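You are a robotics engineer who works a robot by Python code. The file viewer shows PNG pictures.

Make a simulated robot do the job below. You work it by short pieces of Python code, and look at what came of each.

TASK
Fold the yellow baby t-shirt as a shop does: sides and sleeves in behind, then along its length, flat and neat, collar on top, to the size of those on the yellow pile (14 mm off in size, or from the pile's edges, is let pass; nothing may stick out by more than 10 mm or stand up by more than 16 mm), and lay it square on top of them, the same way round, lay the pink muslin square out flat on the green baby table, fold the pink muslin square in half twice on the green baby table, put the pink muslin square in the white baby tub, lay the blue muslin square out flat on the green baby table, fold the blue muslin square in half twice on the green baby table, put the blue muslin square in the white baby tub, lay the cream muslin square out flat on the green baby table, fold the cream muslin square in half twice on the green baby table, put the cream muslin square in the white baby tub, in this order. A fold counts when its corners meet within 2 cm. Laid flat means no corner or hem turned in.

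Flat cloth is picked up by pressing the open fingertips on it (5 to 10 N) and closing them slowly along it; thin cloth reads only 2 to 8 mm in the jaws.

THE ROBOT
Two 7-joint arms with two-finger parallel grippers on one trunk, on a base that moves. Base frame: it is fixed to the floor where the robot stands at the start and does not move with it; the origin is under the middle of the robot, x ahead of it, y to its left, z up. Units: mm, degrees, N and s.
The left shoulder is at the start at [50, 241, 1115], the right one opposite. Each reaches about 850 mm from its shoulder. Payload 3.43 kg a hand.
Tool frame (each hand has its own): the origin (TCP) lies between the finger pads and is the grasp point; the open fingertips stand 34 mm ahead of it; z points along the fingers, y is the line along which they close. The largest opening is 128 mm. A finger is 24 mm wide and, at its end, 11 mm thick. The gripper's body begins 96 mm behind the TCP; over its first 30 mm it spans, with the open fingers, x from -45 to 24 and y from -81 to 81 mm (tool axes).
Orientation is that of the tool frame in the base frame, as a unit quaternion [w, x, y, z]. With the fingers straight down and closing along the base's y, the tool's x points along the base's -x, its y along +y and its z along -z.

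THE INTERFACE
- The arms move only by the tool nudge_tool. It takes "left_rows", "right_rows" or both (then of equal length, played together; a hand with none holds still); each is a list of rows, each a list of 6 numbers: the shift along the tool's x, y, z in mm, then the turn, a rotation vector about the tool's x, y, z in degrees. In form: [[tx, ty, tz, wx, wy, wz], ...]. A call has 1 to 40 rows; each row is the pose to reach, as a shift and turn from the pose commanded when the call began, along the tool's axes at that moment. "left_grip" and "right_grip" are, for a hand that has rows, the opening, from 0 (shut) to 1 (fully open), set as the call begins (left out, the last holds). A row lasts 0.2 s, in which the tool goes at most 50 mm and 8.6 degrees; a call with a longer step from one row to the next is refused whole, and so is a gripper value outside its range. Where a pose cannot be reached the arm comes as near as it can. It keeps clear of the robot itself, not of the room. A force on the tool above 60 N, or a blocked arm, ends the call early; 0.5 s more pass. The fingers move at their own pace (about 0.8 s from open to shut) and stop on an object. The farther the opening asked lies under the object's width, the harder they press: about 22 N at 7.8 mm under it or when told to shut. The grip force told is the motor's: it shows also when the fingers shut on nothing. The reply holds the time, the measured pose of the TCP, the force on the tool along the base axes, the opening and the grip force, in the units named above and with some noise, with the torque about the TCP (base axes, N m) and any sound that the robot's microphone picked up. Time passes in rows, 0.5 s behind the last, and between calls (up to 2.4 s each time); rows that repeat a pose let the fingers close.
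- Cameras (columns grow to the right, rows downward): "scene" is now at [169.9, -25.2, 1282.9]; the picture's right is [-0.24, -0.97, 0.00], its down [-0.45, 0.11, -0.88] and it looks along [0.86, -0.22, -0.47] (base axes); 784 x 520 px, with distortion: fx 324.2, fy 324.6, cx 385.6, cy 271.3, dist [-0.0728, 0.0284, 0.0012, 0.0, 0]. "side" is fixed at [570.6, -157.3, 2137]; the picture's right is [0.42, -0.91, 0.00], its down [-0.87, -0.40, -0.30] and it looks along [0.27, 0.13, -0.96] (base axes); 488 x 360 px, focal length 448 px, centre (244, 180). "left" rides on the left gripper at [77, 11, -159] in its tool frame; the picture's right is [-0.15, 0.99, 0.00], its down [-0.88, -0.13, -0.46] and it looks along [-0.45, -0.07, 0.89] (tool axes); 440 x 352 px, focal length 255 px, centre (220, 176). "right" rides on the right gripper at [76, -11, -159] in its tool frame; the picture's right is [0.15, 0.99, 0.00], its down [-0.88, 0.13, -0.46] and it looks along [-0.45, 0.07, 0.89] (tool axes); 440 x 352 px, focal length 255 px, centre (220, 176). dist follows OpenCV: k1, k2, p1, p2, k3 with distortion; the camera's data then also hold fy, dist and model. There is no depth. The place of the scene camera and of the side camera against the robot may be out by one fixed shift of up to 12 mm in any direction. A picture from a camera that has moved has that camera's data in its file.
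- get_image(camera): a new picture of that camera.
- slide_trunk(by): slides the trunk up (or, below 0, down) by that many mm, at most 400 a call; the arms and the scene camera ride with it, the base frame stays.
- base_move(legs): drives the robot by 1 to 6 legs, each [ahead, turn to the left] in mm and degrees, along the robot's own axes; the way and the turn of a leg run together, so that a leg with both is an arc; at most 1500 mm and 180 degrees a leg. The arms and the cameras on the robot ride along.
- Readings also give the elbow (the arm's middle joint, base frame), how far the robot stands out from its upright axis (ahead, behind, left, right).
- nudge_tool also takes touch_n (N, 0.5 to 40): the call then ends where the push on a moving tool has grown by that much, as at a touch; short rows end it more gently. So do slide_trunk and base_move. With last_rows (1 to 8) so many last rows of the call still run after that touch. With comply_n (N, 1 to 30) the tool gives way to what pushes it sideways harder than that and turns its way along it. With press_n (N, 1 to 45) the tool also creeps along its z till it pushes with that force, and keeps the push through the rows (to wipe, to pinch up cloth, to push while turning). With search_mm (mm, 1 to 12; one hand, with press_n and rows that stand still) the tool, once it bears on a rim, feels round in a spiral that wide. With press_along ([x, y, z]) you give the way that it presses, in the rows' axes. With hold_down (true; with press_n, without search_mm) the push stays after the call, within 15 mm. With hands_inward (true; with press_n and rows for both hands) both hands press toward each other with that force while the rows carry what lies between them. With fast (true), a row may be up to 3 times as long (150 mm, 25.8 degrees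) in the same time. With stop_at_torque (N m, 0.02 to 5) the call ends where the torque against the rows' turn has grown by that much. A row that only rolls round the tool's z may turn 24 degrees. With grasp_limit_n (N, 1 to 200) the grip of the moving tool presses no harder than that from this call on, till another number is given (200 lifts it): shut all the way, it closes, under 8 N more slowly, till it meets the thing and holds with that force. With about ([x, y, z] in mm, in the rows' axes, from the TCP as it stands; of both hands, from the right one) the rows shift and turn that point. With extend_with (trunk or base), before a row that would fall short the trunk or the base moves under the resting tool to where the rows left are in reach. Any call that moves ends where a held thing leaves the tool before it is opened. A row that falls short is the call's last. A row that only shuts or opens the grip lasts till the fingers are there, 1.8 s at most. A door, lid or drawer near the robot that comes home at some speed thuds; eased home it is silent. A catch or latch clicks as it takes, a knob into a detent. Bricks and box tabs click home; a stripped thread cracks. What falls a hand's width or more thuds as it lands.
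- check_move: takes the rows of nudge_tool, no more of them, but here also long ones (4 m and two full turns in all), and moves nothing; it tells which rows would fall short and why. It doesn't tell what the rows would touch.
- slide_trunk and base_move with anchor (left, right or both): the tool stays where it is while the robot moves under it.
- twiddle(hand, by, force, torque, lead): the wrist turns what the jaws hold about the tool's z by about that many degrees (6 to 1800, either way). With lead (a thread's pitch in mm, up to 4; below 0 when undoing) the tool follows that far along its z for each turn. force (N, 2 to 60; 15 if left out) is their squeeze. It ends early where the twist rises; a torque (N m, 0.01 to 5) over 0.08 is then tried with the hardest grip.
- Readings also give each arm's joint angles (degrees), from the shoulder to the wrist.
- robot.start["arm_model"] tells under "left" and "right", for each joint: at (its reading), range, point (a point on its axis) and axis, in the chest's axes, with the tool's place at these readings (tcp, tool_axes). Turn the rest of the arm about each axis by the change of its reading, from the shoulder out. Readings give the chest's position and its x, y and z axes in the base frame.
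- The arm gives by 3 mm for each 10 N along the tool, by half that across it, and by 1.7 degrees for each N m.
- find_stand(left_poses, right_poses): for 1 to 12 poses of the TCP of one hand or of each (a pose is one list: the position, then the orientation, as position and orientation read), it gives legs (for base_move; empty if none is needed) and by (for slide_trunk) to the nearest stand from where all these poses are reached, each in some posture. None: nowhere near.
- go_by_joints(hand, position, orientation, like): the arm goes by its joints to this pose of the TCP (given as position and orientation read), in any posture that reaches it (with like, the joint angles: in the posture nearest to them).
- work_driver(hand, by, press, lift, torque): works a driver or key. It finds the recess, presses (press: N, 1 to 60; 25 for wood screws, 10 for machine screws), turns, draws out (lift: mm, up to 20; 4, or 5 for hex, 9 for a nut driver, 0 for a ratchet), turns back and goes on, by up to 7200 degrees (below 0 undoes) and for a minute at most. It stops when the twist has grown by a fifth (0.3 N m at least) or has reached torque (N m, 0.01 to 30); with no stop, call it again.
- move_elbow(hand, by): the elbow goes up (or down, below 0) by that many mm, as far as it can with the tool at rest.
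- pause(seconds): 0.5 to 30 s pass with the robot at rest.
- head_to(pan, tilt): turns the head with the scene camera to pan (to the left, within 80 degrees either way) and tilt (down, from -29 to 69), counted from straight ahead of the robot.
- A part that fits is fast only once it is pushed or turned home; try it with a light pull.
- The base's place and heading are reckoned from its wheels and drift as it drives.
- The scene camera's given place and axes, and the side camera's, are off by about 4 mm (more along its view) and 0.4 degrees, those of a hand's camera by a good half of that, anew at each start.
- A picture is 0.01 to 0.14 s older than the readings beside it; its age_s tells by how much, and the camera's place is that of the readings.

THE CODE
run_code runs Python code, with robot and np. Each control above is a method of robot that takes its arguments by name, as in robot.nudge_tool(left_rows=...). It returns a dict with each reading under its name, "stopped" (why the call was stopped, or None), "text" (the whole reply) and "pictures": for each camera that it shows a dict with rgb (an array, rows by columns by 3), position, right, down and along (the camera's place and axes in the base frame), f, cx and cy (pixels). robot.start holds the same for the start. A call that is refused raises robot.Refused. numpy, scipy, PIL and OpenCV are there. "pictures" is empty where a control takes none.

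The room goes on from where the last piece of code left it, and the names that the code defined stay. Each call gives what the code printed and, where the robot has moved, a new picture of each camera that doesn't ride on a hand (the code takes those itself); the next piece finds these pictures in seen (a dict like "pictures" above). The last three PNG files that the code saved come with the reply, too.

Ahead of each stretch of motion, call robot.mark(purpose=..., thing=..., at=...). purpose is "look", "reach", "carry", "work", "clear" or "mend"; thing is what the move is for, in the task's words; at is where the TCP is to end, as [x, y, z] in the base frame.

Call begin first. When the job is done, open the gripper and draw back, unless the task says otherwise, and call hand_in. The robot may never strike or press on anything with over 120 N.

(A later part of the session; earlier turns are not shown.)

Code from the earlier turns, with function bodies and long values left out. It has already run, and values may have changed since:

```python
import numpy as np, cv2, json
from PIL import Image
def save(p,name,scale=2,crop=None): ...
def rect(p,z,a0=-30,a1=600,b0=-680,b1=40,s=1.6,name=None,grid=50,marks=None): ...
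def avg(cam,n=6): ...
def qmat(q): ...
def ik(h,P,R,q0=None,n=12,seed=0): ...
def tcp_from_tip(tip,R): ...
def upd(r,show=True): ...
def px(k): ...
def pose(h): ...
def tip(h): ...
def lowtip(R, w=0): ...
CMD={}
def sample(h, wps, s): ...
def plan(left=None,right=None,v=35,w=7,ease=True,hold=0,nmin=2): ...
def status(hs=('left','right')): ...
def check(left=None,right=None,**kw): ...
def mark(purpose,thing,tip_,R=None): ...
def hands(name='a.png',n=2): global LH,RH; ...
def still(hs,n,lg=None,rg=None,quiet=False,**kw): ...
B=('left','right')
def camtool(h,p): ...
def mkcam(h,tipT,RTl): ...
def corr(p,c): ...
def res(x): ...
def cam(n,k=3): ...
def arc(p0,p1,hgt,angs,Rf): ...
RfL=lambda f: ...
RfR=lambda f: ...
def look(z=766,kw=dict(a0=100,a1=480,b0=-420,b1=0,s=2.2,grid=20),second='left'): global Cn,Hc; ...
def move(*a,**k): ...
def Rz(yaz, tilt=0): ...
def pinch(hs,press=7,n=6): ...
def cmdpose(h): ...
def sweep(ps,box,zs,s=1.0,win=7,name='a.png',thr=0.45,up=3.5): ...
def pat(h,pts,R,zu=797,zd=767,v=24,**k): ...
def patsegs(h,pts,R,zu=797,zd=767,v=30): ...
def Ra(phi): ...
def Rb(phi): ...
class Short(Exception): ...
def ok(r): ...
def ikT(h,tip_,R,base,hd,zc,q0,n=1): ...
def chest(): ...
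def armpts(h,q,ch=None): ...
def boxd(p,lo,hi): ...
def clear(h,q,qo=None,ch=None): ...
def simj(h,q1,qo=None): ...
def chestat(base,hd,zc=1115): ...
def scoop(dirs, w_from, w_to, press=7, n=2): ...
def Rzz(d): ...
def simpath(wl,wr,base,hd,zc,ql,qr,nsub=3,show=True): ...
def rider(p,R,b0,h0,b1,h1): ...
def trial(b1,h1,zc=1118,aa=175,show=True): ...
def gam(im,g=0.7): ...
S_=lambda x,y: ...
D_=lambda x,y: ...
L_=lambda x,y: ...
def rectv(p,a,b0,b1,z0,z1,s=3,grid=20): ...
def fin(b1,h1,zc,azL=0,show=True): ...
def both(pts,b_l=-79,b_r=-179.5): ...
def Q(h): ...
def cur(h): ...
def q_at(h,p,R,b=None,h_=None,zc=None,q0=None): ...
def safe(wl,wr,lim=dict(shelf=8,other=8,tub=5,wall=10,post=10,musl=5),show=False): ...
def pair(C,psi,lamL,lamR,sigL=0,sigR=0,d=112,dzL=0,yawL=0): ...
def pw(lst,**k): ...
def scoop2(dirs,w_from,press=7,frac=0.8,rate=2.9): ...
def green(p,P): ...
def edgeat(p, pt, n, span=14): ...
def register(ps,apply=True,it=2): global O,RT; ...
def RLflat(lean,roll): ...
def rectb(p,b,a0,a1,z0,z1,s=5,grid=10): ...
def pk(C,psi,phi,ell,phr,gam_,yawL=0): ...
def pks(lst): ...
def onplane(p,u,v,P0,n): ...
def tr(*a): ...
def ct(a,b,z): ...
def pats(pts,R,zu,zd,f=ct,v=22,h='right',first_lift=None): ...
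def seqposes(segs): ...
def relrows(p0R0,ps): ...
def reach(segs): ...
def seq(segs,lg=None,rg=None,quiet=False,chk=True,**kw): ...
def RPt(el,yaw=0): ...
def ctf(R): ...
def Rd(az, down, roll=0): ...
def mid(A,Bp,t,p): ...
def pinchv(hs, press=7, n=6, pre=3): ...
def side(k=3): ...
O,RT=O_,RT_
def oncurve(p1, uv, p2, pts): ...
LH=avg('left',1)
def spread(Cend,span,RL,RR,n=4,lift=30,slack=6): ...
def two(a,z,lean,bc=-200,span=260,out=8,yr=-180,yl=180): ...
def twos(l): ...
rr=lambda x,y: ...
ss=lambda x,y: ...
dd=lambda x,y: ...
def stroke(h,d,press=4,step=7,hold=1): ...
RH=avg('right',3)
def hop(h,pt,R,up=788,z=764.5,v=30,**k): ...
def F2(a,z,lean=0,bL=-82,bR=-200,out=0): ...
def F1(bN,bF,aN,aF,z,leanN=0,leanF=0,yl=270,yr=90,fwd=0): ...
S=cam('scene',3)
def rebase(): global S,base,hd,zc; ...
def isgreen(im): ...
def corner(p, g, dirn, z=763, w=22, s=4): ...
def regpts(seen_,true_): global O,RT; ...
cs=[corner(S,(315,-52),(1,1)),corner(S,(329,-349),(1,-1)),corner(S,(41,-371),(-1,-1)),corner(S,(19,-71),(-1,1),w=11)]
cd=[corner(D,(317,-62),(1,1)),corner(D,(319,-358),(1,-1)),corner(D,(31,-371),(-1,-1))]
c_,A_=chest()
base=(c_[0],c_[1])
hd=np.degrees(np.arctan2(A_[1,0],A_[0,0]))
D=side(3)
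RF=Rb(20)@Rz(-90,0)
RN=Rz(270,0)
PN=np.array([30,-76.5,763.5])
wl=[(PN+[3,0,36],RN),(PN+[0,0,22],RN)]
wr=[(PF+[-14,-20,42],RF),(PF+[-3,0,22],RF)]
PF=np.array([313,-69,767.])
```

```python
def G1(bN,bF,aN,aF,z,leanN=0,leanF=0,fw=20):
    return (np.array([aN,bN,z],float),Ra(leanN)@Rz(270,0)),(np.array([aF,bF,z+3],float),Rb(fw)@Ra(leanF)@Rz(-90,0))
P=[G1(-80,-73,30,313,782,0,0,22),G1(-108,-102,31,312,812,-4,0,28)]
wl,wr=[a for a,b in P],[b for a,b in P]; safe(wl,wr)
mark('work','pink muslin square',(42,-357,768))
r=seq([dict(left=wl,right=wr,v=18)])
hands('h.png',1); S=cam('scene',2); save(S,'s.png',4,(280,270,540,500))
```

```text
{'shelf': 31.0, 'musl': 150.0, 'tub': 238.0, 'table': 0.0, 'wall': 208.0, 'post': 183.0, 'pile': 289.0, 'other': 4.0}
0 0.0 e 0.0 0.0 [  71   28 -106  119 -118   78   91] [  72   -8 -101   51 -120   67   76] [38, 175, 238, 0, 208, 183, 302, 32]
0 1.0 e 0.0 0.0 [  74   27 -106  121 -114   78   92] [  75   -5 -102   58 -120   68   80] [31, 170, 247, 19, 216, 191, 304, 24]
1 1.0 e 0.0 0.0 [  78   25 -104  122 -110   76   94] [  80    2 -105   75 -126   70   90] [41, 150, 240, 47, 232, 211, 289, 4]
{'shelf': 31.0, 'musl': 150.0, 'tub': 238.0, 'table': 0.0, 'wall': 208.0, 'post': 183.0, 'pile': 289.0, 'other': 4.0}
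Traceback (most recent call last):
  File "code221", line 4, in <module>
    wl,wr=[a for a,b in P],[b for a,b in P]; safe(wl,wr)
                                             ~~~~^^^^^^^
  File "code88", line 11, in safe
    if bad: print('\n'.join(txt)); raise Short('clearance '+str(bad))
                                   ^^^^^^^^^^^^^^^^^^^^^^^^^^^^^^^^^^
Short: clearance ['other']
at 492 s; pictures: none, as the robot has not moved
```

```python
def G1(bN,bF,aN,aF,z,leanN=0,leanF=0,fw=20):
    return (np.array([aN,bN,z],float),Rb((fw-20)*1.1)@Ra(leanN)@Rz(270,0)),(np.array([aF,bF,z+3],float),Rb(fw)@Ra(leanF)@Rz(-90,0))
P=[G1(-80,-73,30,313,782,0,0,22),G1(-108,-102,31,311,812,-4,0,27)]
P2=[G1(-160,-153,33,311,842,-8,0,28),G1(-220,-212,35,312,848,-14,0,28),G1(-290,-282,39,314,820,-20,0,26),G1(-338,-329,42,316,782,-24,0,22)]
wl,wr=[a for a,b in P],[b for a,b in P]; wl2,wr2=[a for a,b in P2],[b for a,b in P2]; safe(wl+wl2,wr+wr2,show=True)
print(reach([dict(left=wl+wl2,right=wr+wr2,v=18)]))
mark('work','pink muslin square',(42,-357,768))
r=seq([dict(left=wl,right=wr,v=18)])
hands('h.png',1); S=cam('scene',2); save(S,'s.png',4,(280,270,540,500))
```

```text
0 0.0 e 0.0 0.0 [  71   28 -106  119 -118   78   91] [  72   -8 -101   51 -120   67   76] [38, 175, 238, 0, 208, 183, 302, 32]
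0 1.0 e 0.0 0.0 [  74   27 -107  122 -118   78   94] [  75   -5 -102   58 -120   68   80] [31, 170, 247, 19, 216, 191, 304, 31]
1 1.0 e 0.0 0.0 [  77   25 -106  128 -122   78  102] [  80    2 -104   74 -124   70   89] [39, 149, 241, 47, 233, 212, 289, 32]
2 1.0 e 0.0 0.0 [  82   18 -105  127 -118   76  107] [  84   13 -105   87 -124   72   91] [35, 103, 210, 75, 233, 226, 256, 36]
3 1.0 e 0.0 0.0 [  79   12 -102  122 -119   74  107] [  84   23 -104   96 -126   72   89] [34, 71, 155, 79, 232, 254, 198, 37]
4 1.0 e 0.0 0.0 [  69    5  -99  111 -124   69  102] [  78   35 -100   99 -129   69   81] [29, 70, 83, 50, 230, 293, 127, 43]
5 1.0 e 0.0 0.0 [  61    0  -97   98 -124   64   94] [  72   40  -96   95 -128   65   72] [28, 69, 36, 11, 213, 318, 80, 53]
{'shelf': 28.0, 'musl': 69.0, 'tub': 36.0, 'table': 0.0, 'wall': 208.0, 'post': 183.0, 'pile': 80.0, 'other': 30.0}
(20, 'every row is in reach')
t 493.7 rows 6
left tip [  31.5 -107.6  812.6] z [0.13, -0.07, -0.99] w 1.6 gf 22.4 F [ 0.5 -0.7  0.4] q [62.0, 27.0, -92.0, 128.0, -126.0, 90.0, 94.0] el [   1.  211. 1071.]
right tip [ 311.4 -100.7  814.3] z [0.45, 0.0, -0.89] w 1.6 gf 22.3 F [ 0.6 -0.3 -0.8] q [86.0, 0.0, -114.0, 74.0, -117.0, 64.0, 92.0] el [ 123. -370. 1175.]
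at 494 s; pictures: scene, side, h.png, s.png
```

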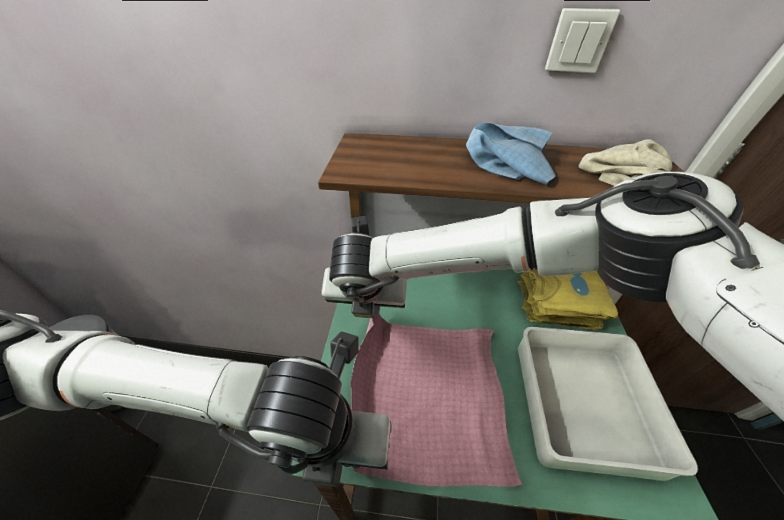

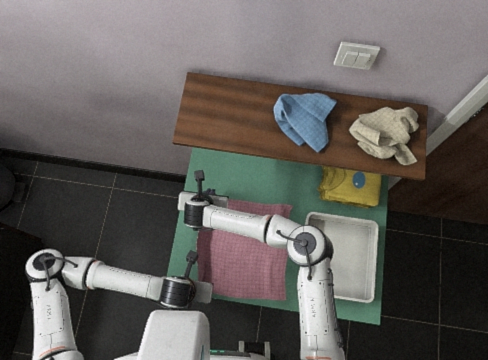

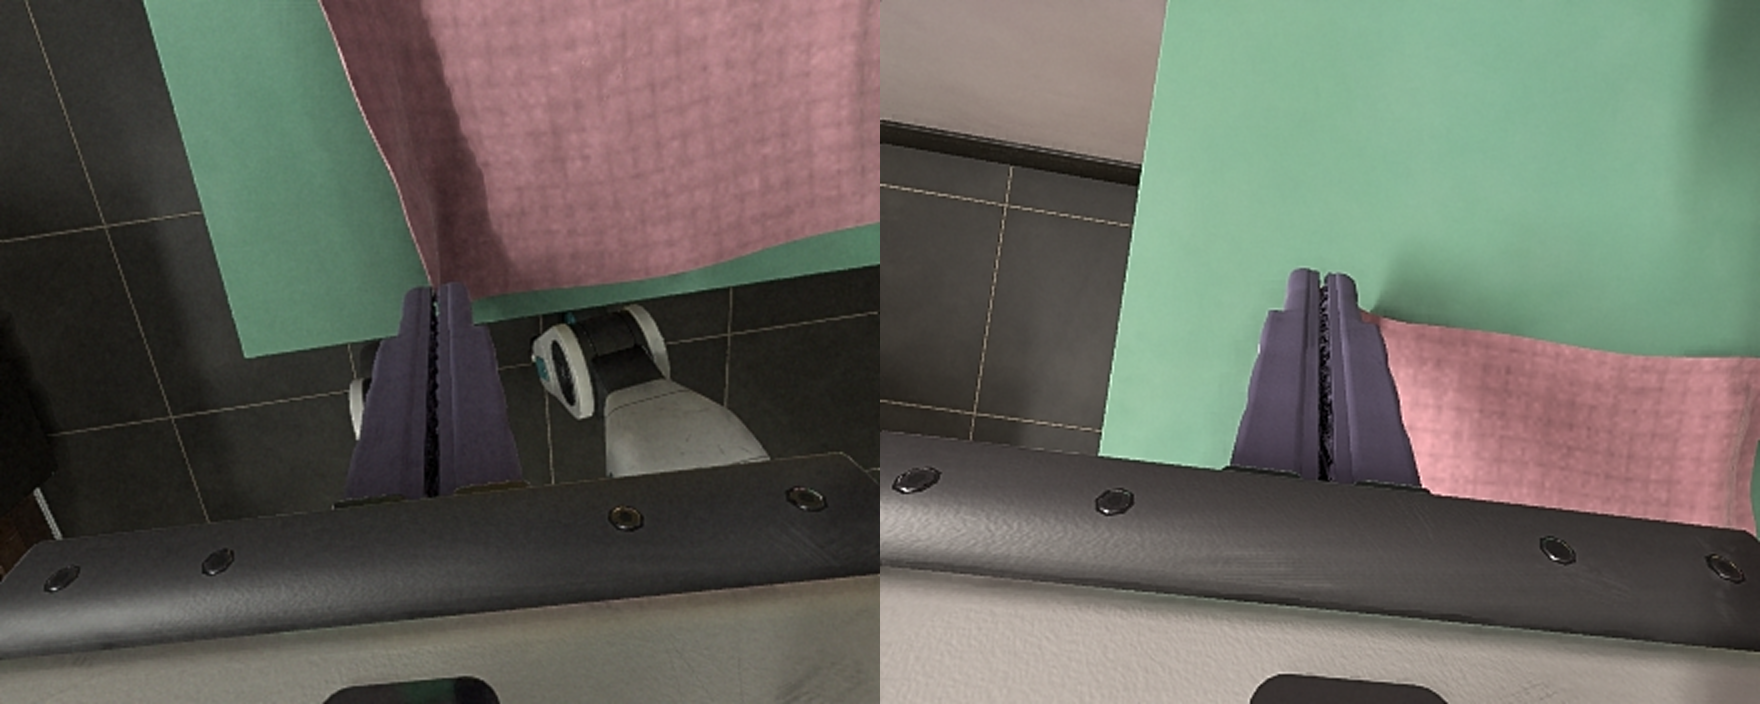

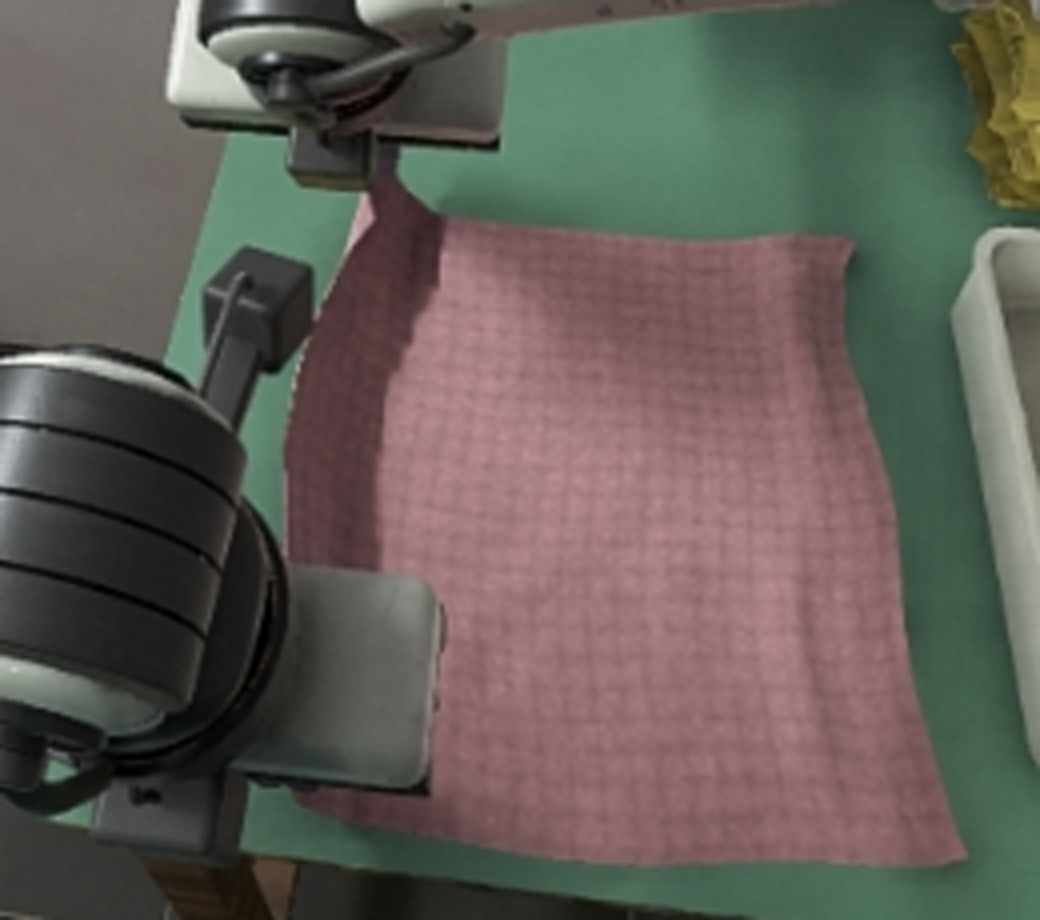

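```python
P2=[G1(-160,-152,31,314,842,-8,0,29),G1(-220,-211,34,316,848,-14,0,30),G1(-290,-281,40,321,818,-20,0,28),G1(-345,-335,48,327,780,-24,0,23)]
wl2,wr2=[a for a,b in P2],[b for a,b in P2]; safe(wl2,wr2)
r=seq([dict(left=wl2,right=wr2,v=22)])
hands('h.png',2); S=cam('scene',3); D=side(3)
Image.fromarray(np.hstack([rect(S,765,-30,380,-400,-150,s=2.3),rect(D,765,-30,380,-400,-150,s=2.3)])).save('p.png')
```

```text
{'shelf': 23.0, 'musl': 65.0, 'tub': 29.0, 'table': 9.0, 'wall': 206.0, 'post': 211.0, 'pile': 73.0, 'other': 31.0}
t 497.3 rows 14
left tip [  48.  -344.5  780.1] z [0.05, -0.41, -0.91] w 1.4 gf 22.1 F [0.8 0.3 0.8] q [53.0, -0.0, -90.0, 96.0, -129.0, 70.0, 89.0] el [  14.   65. 1018.]
right tip [ 327.1 -335.1  782.2] z [0.39, -0.0, -0.92] w 1.6 gf 21.9 F [-0.1 -0.9  0.1] q [90.0, 35.0, -123.0, 94.0, -120.0, 51.0, 82.0] el [  97. -555. 1193.]
at 497 s; pictures: scene, side, h.png, p.png
```

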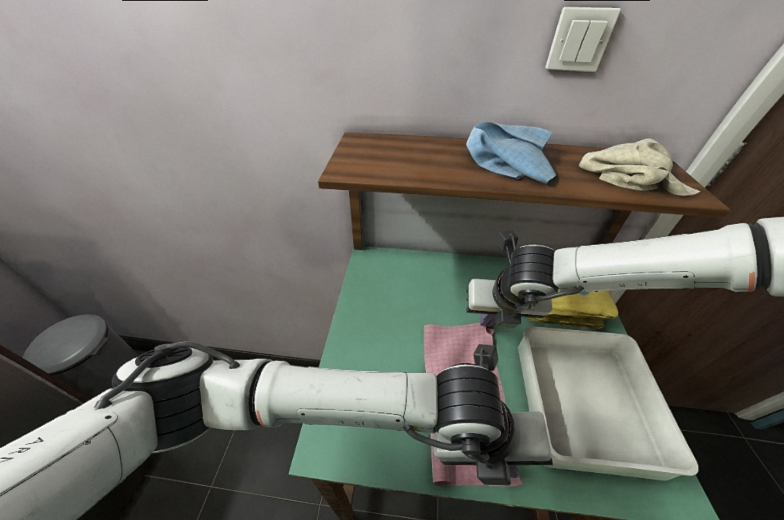

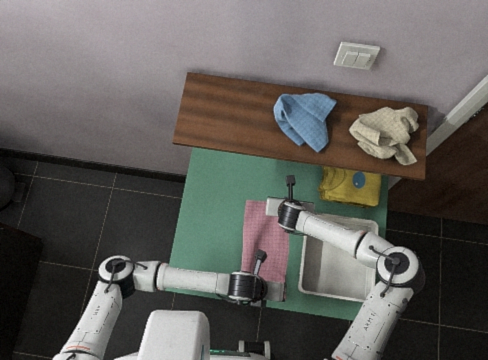

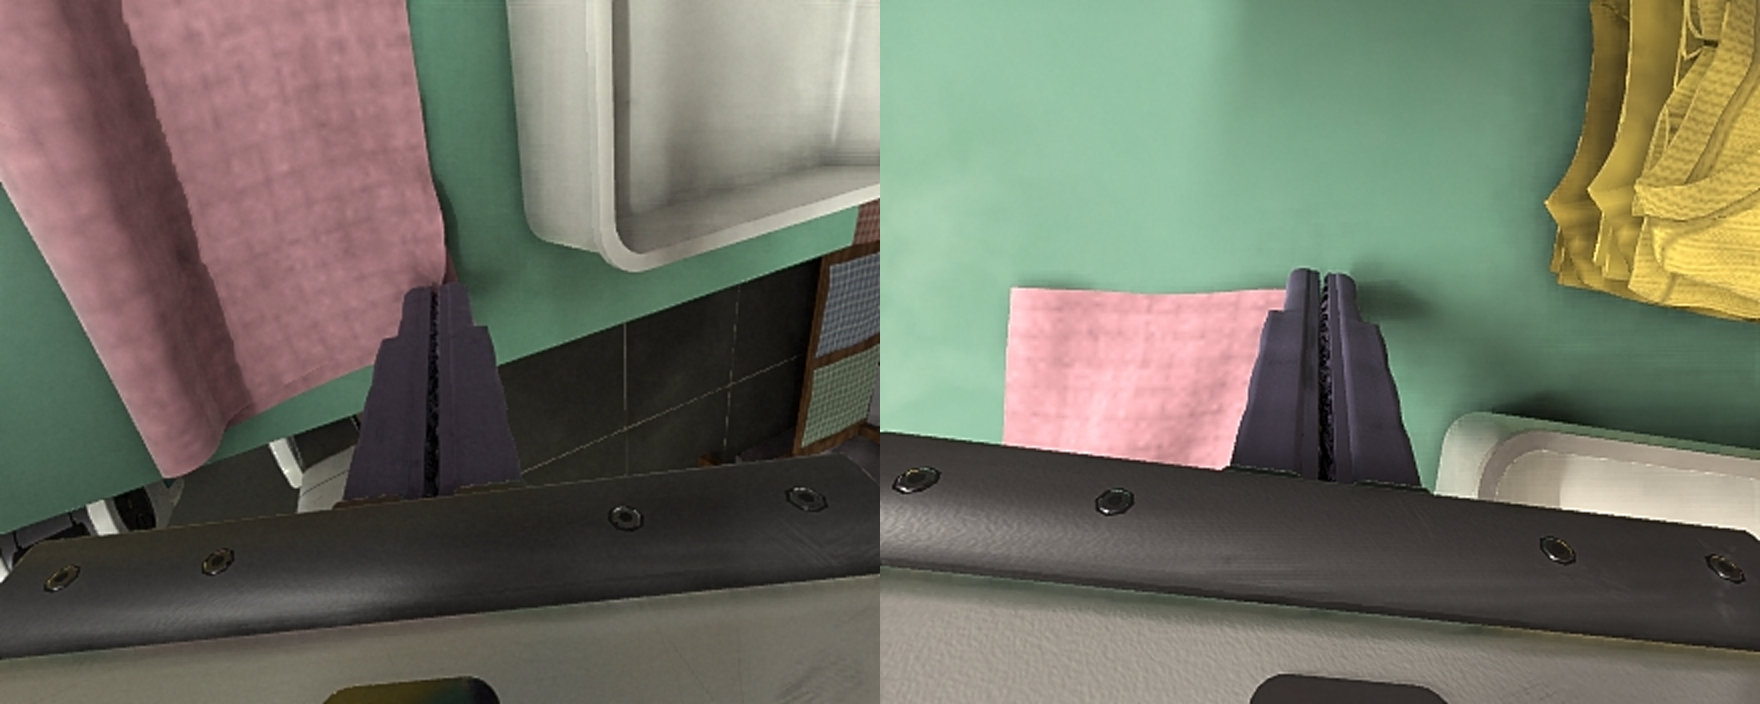

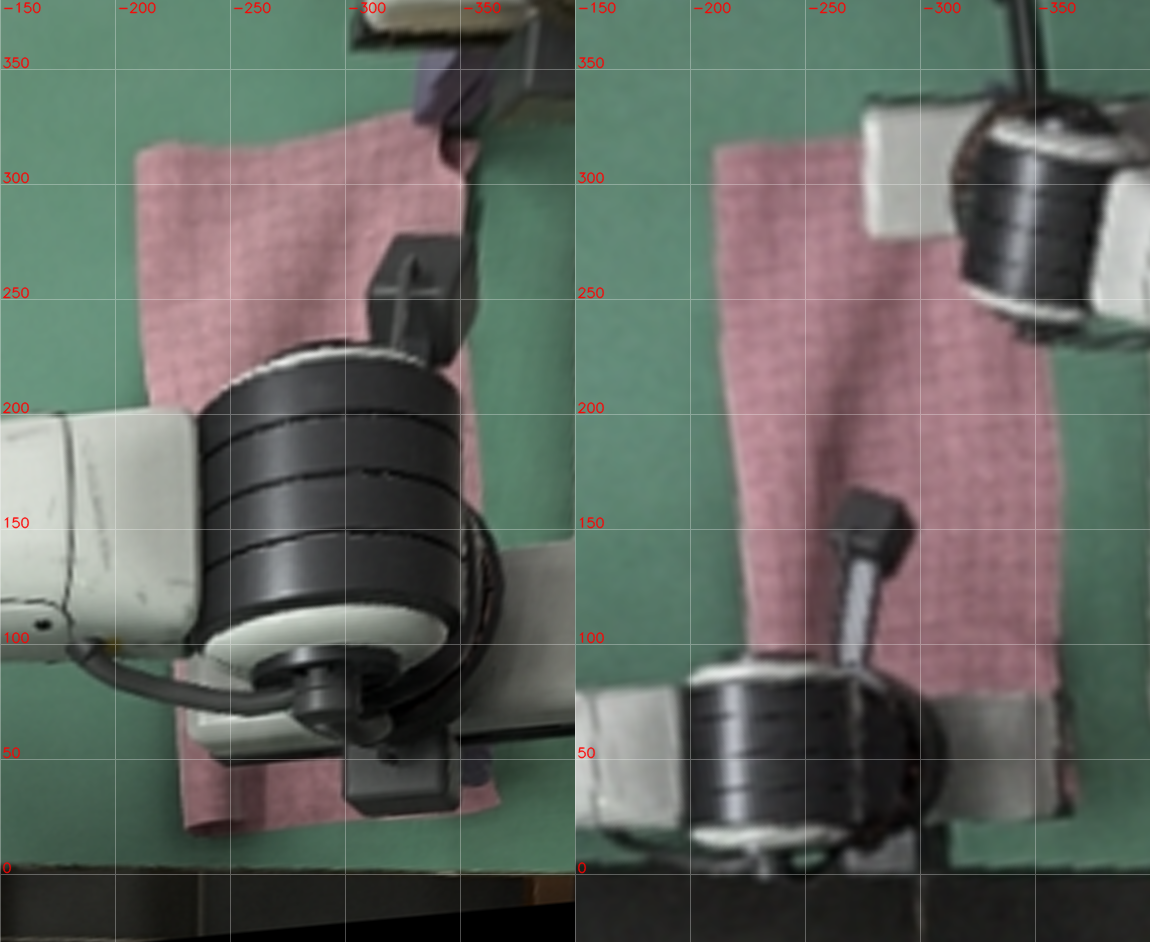

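```python
L,R_=G1(-362,-351,49,326,769.5,-22,0,22); R_=(R_[0]+[0,0,-2],R_[1])
def off(w,d,M=None): return (w[0]+np.array(d,float),w[1] if M is None else M@w[1])
up_l=[off(L,(0,-8,25)),off(L,(0,30,70),Ra(8))]; up_r=[off(R_,(-6,-8,25)),off(R_,(-40,-5,65))]
safe([L,off(L,(0,-11,1))]+up_l,[R_,off(R_,(0,-11,0))]+up_r)
mark('work','pink muslin square',*L)
r=seq([dict(left=[L],right=[R_],v=9,hold=1)],quiet=True)
mark('clear','pink muslin square',*up_l[-1])
r=seq([dict(left=[off(L,(0,0,2))],right=[R_],v=5,hold=1),dict(left=[off(L,(0,-11,2))],right=[off(R_,(0,-11,0))],v=7),dict(left=up_l,right=up_r,v=25)],lg=15,rg=15)
hands('h.png',2); S=cam('scene',3); D=side(3)
Image.fromarray(np.hstack([rect(LH,764,-10,110,-400,-200,s=4.4,grid=20),rect(RH,764,230,350,-400,-200,s=4.4,grid=20)])).save('p.png')
```

```text
{'shelf': 21.0, 'musl': 61.0, 'tub': 0.0, 'table': 0.0, 'wall': 203.0, 'post': 319.0, 'pile': 46.0, 'other': 18.0}
0 0.0 e 0.0 0.0 [  61   -1  -97   96 -124   63   94] [  73   40  -98   94 -128   63   72] [25, 66, 29, 9, 207, 319, 73, 53]
0 1.0 e 0.0 0.0 [  60   -6  -97   90 -123   64   93] [  69   42  -95   92 -128   63   68] [31, 70, 11, 0, 203, 330, 57, 49]
1 1.0 e 0.0 0.0 [  60   -8  -97   88 -123   64   93] [  69   44  -94   93 -128   62   67] [31, 70, 0, 1, 203, 340, 46, 49]
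2 1.0 e 0.0 0.0 [  64   -7  -97   91 -120   66   95] [  71   45  -94   97 -126   65   68] [21, 61, 3, 25, 209, 340, 49, 44]
3 1.0 e 0.0 0.0 [  76   -8  -98   96 -108   72   99] [  76   49  -94  108 -125   71   72] [39, 78, 16, 69, 243, 357, 67, 18]
{'shelf': 21.0, 'musl': 61.0, 'tub': 0.0, 'table': 0.0, 'wall': 203.0, 'post': 319.0, 'pile': 46.0, 'other': 18.0}
Traceback (most recent call last):
  File "code224", line 4, in <module>
    safe([L,off(L,(0,-11,1))]+up_l,[R_,off(R_,(0,-11,0))]+up_r)
    ~~~~^^^^^^^^^^^^^^^^^^^^^^^^^^^^^^^^^^^^^^^^^^^^^^^^^^^^^^^
  File "code88", line 11, in safe
    if bad: print('\n'.join(txt)); raise Short('clearance '+str(bad))
                                   ^^^^^^^^^^^^^^^^^^^^^^^^^^^^^^^^^^
Short: clearance ['tub']
at 497 s; pictures: none, as the robot has not moved
```

```python
up_l=[off(L,(-2,-3,25)),off(L,(-4,30,70),Ra(8))]; up_r=[off(R_,(-8,-8,25)),off(R_,(-36,-5,60))]
safe([L,off(L,(-1,-6,1))]+up_l,[R_,off(R_,(0,-11,0))]+up_r,lim=dict(shelf=8,other=8,tub=3))
mark('work','pink muslin square',*L)
r=seq([dict(left=[L],right=[R_],v=9,hold=1)],quiet=True)
mark('clear','pink muslin square',*up_l[-1])
r=seq([dict(left=[off(L,(0,0,2))],right=[R_],v=5,hold=1),dict(left=[off(L,(-1,-6,2))],right=[off(R_,(0,-11,0))],v=7),dict(left=up_l,right=up_r,v=25)],lg=15,rg=15)
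hands('h.png',2); S=cam('scene',3); D=side(3)
Image.fromarray(np.hstack([rect(LH,764,-10,110,-400,-200,s=4.4,grid=20),rect(RH,764,230,350,-400,-200,s=4.4,grid=20)])).save('p.png')
```

```text
{'shelf': 23.0, 'musl': 63.0, 'tub': 5.0, 'table': 0.0, 'wall': 203.0, 'post': 319.0, 'pile': 46.0, 'other': 23.0}
t 506.8 rows 14
left tip [  45.5 -331.6  839.9] z [0.03, -0.24, -0.97] w 15.4 gf 0.1 F [ 0.3 -0.2 -0.2] q [61.0, -7.0, -86.0, 96.0, -120.0, 86.0, 93.0] el [  39.   31. 1061.]
right tip [ 289.8 -355.8  829.9] z [0.38, 0.01, -0.93] w 14.4 gf 0.0 F [ 0.8 -1.6 -1.2] q [97.0, 44.0, -123.0, 107.0, -119.0, 56.0, 82.0] el [  73. -596. 1223.]
at 507 s; pictures: scene, side, h.png, p.png
```

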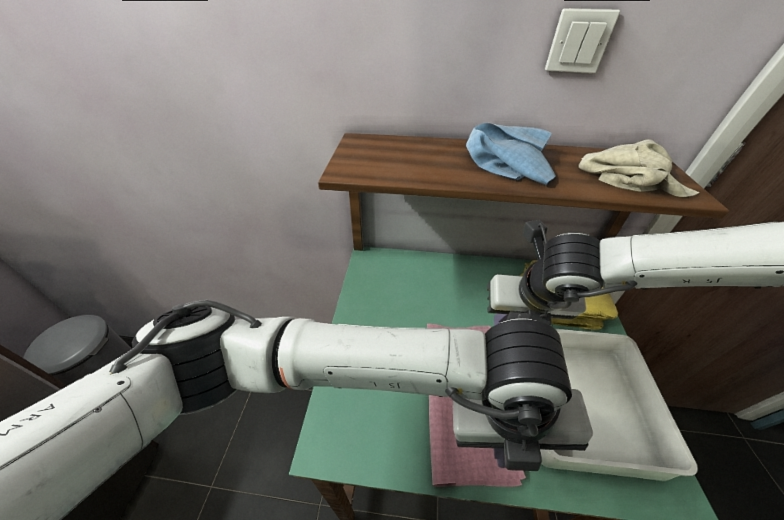

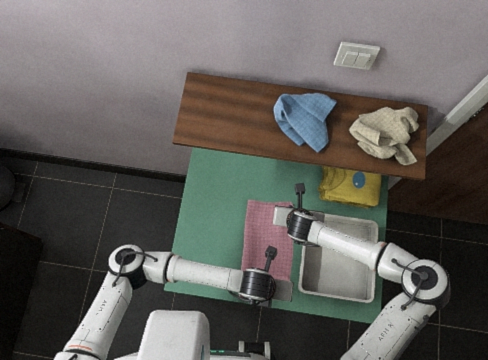

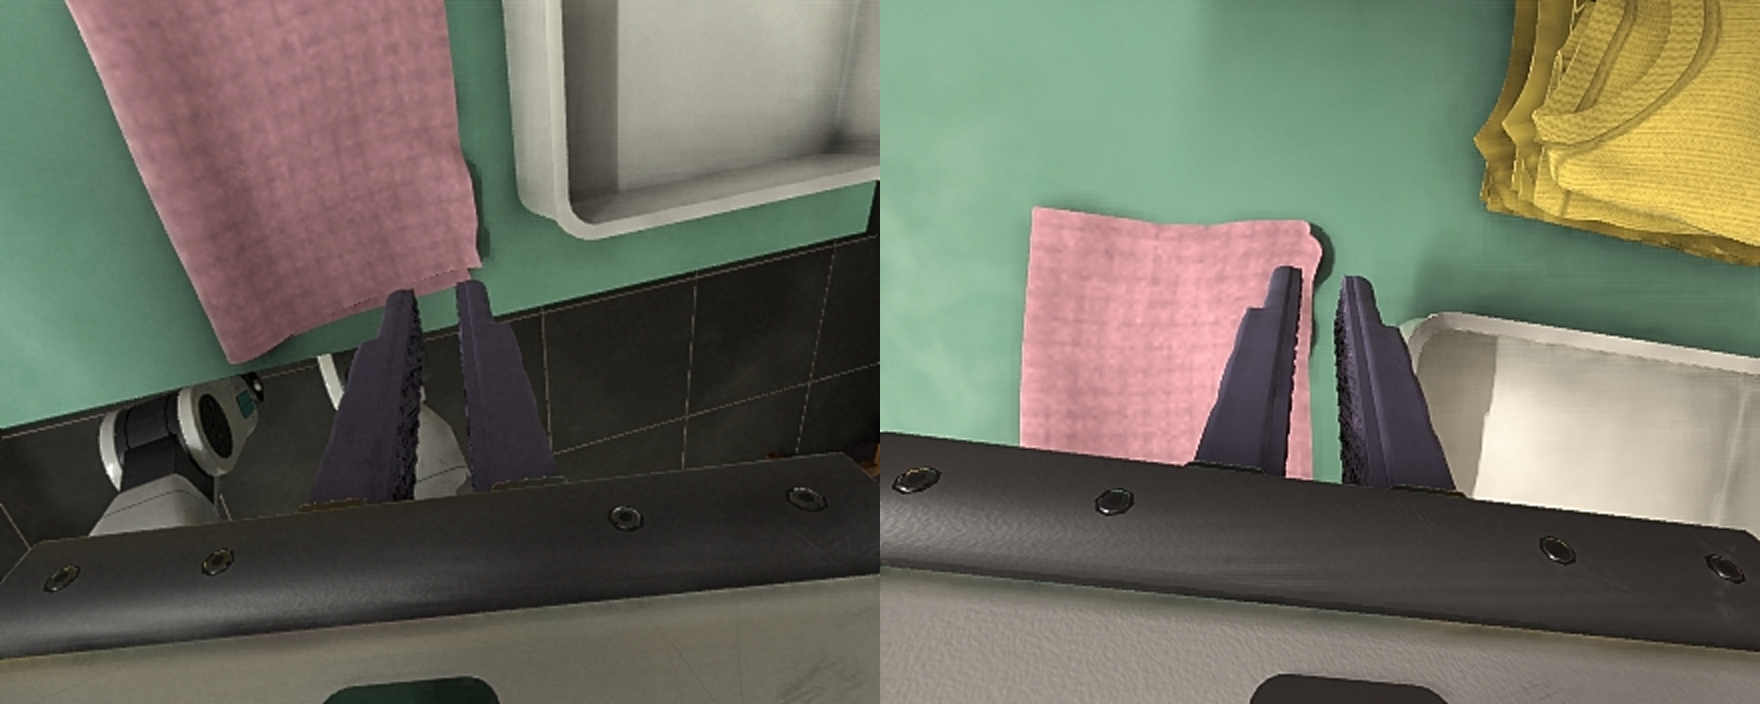

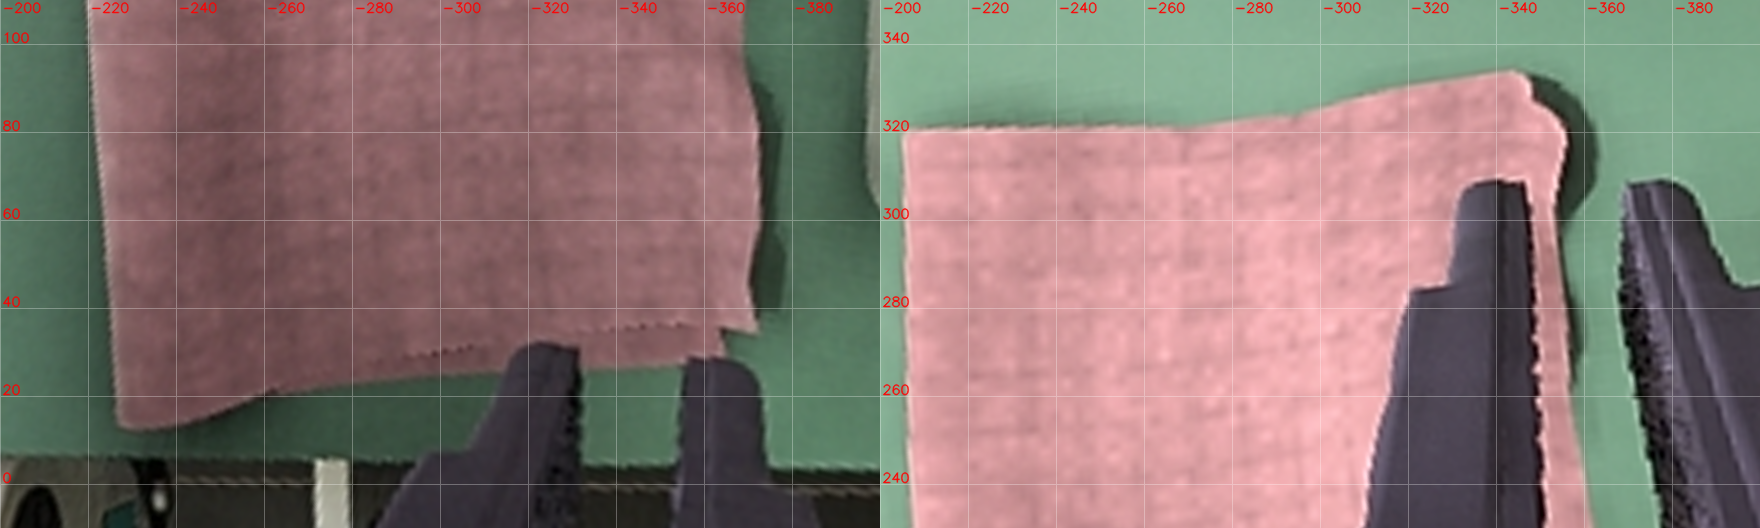

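```python
RH=avg('right',4); D=side(4)
save(RH,'r.png',12,(180,95,250,160)); rect(D,764,270,350,-390,-300,s=9,grid=10,name='d.png');
```

```text
at 507 s; pictures: r.png, d.png
```

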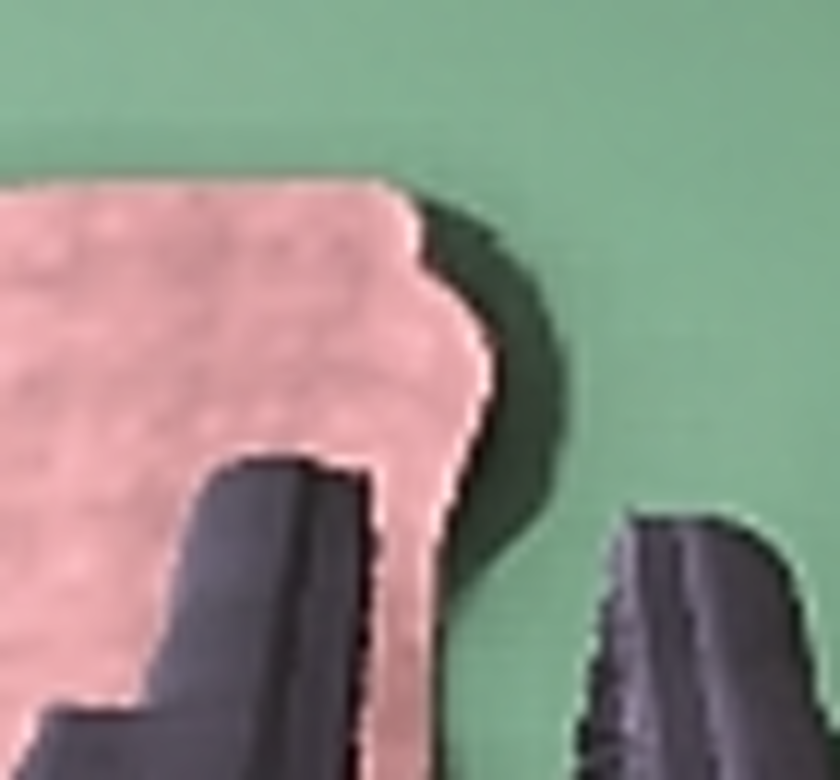

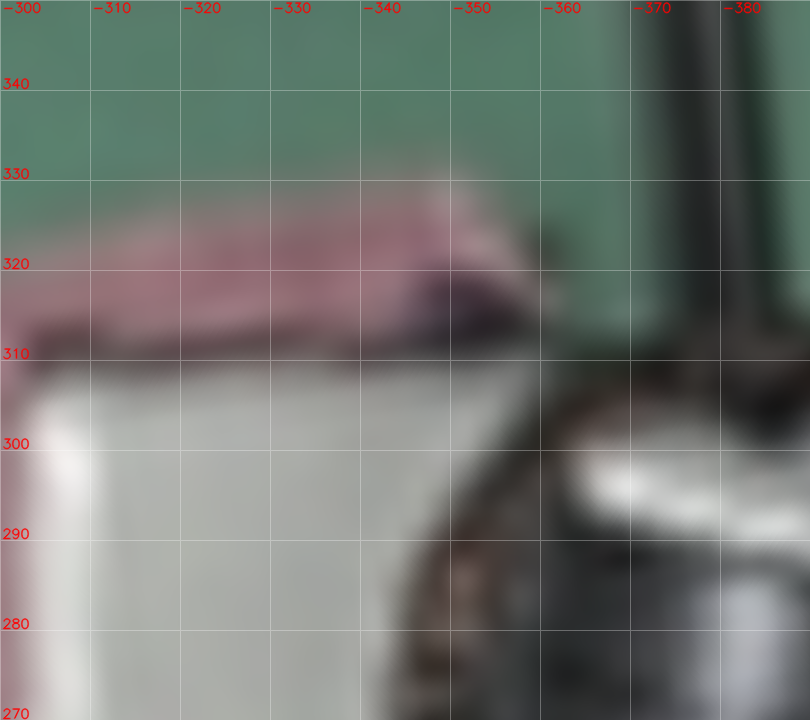

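```python
RS=Rb(20)@Rz(-90,0)
mark('work','pink muslin square',(327,-349,767),RS)
wr=[(np.array([318,-345,795.]),RS),(np.array([333,-339,768.5]),RS)]
safe(None,wr); r=seq([dict(right=wr,v=22)],rg=0,quiet=True)
stroke('right',(-7,-10),press=4,step=5)
p,R=cur('right')
r=seq([dict(right=[(p+[-2,0,16],R),(np.array([285,-352,825.]),Rb(18)@Rz(-100,0))],v=28)],quiet=True)
RH=avg('right',3); D=side(3)
Image.fromarray(np.hstack([rect(RH,764,270,350,-390,-300,s=8,grid=10),rect(D,764,270,350,-390,-300,s=8,grid=10)])).save('p.png')
```

```text
{'shelf': 15.0, 'musl': 55.0, 'tub': 16.0, 'table': 2.0, 'wall': 189.0, 'post': 313.0, 'pile': 62.0, 'other': 22.0}
t 510.0
right tip [ 327.2 -347.5  765.6] z [0.35, 0.0, -0.94] w 0.0 gf 15.5 F [2.1 0.8 4.7] q [88.0, 36.0, -123.0, 90.0, -115.0, 48.0, 76.0] el [  96. -557. 1187.]
at 511 s; pictures: scene, side, p.png
```

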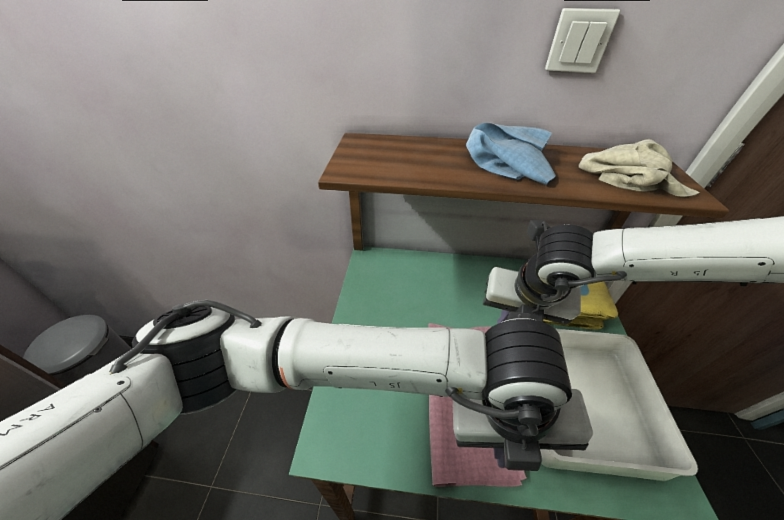

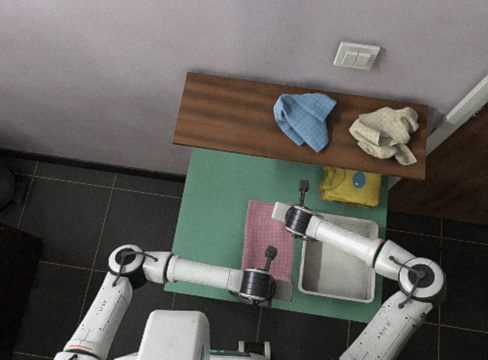

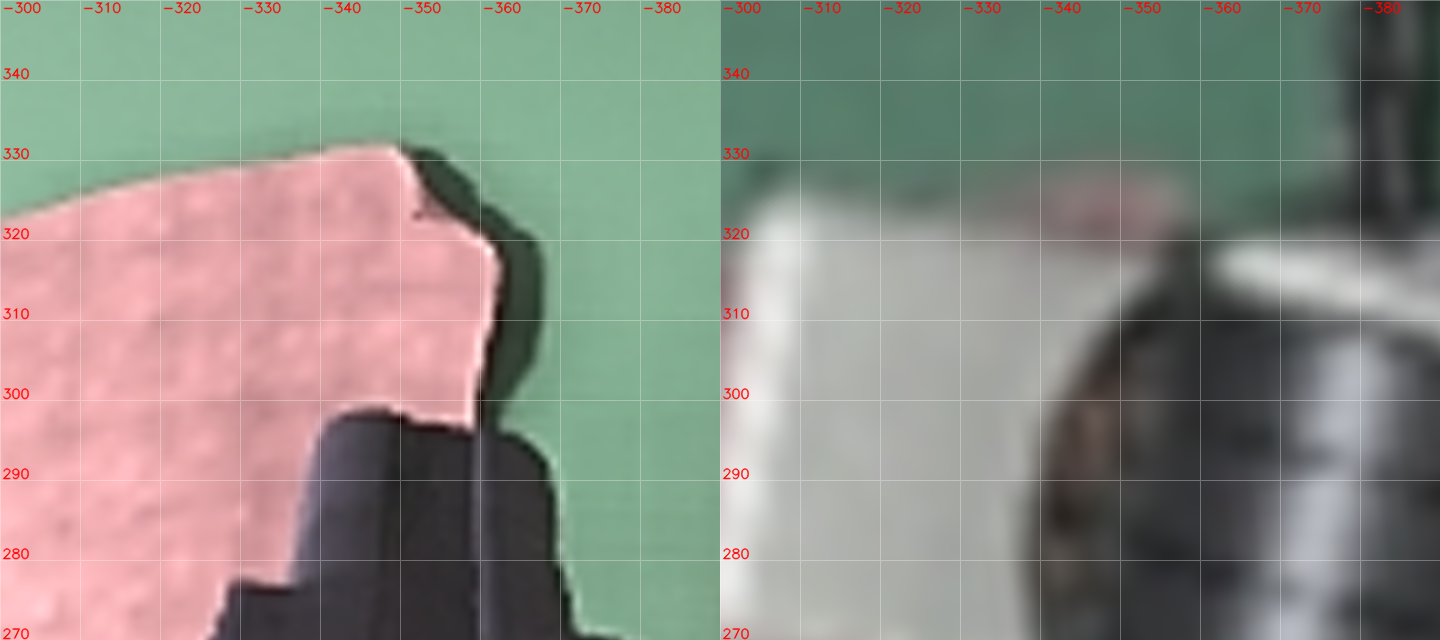

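```python
R2L=Ra(-7)@Rz(352,0); R2R=Rb(3)@Rz(-176,0)
PL=np.array([26,-238,764.5]); PR=np.array([50,-351,764.])
wl=[mid(cur('left'),(0,R2L),.55,(32,-245,835)),(PL+[0,0,38],R2L)]; wr=[mid(cur('right'),(0,R2R),.5,(175,-358,850)),(PR+[0,0,24],R2R)]
safe(wl+[(PL,R2L)],wr+[(PR,R2R)],show=True)
mark('reach','pink muslin square',PR,R2R)
r=seq([dict(left=wl,right=wr,v=32,w=8.4)],lg=28,rg=30)
hands('h.png',3); S=cam('scene',3); D=side(3)
Image.fromarray(np.hstack([rect(LH,764,-10,90,-290,-190,s=6,grid=10,marks=[PL+[14,0,0],PL+[-14,0,0]]),rect(RH,764,-10,90,-400,-300,s=6,grid=10,marks=[PR+[15,0,0],PR+[-15,0,0]]),rect(S,764,150,350,-390,-190,s=3,grid=20)])).save('p.png')
```

```text
0 0.0 e 0.0 0.0 [  76   -8  -98   96 -108   72   99] [  82   47 -103  104 -118   67   81] [28, 69, 17, 57, 227, 353, 70, 28]
0 1.0 e 0.0 0.0 [  73    5  -96  111 -112   80  146] [  78   53  -95  122 -115   82  127] [121, 157, 26, 69, 326, 420, 160, 62]
1 1.0 e 0.0 0.0 [  52    4  -84  107 -126   96  172] [  34   53  -66  135 -131   94  165] [252, 292, 30, 25, 443, 462, 250, 35]
2 1.0 e 0.0 0.0 [  48    5  -85  103 -131   92  169] [  28   52  -63  132 -136   93  161] [260, 301, 30, 1, 443, 462, 243, 36]
{'shelf': 28.0, 'musl': 69.0, 'tub': 16.0, 'table': 1.0, 'wall': 227.0, 'post': 353.0, 'pile': 70.0, 'other': 28.0}
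t 514.5 rows 13
left tip [  26.1 -238.1  802.3] z [-0.01, -0.12, -0.99] w 28.4 gf 0.1 F [-0.2 -1.1  1.2] q [45.0, 3.0, -78.0, 106.0, -131.0, 101.0, 167.0] el [-11.  81. 990.]
right tip [  50.1 -351.2  788.1] z [0.05, 0.0, -1.0] w 30.0 gf 0.1 F [-0.3 -0.3  0.5] q [55.0, 56.0, -88.0, 135.0, -126.0, 85.0, 172.0] el [  -1. -646. 1096.]
at 515 s; pictures: scene, side, h.png, p.png
```

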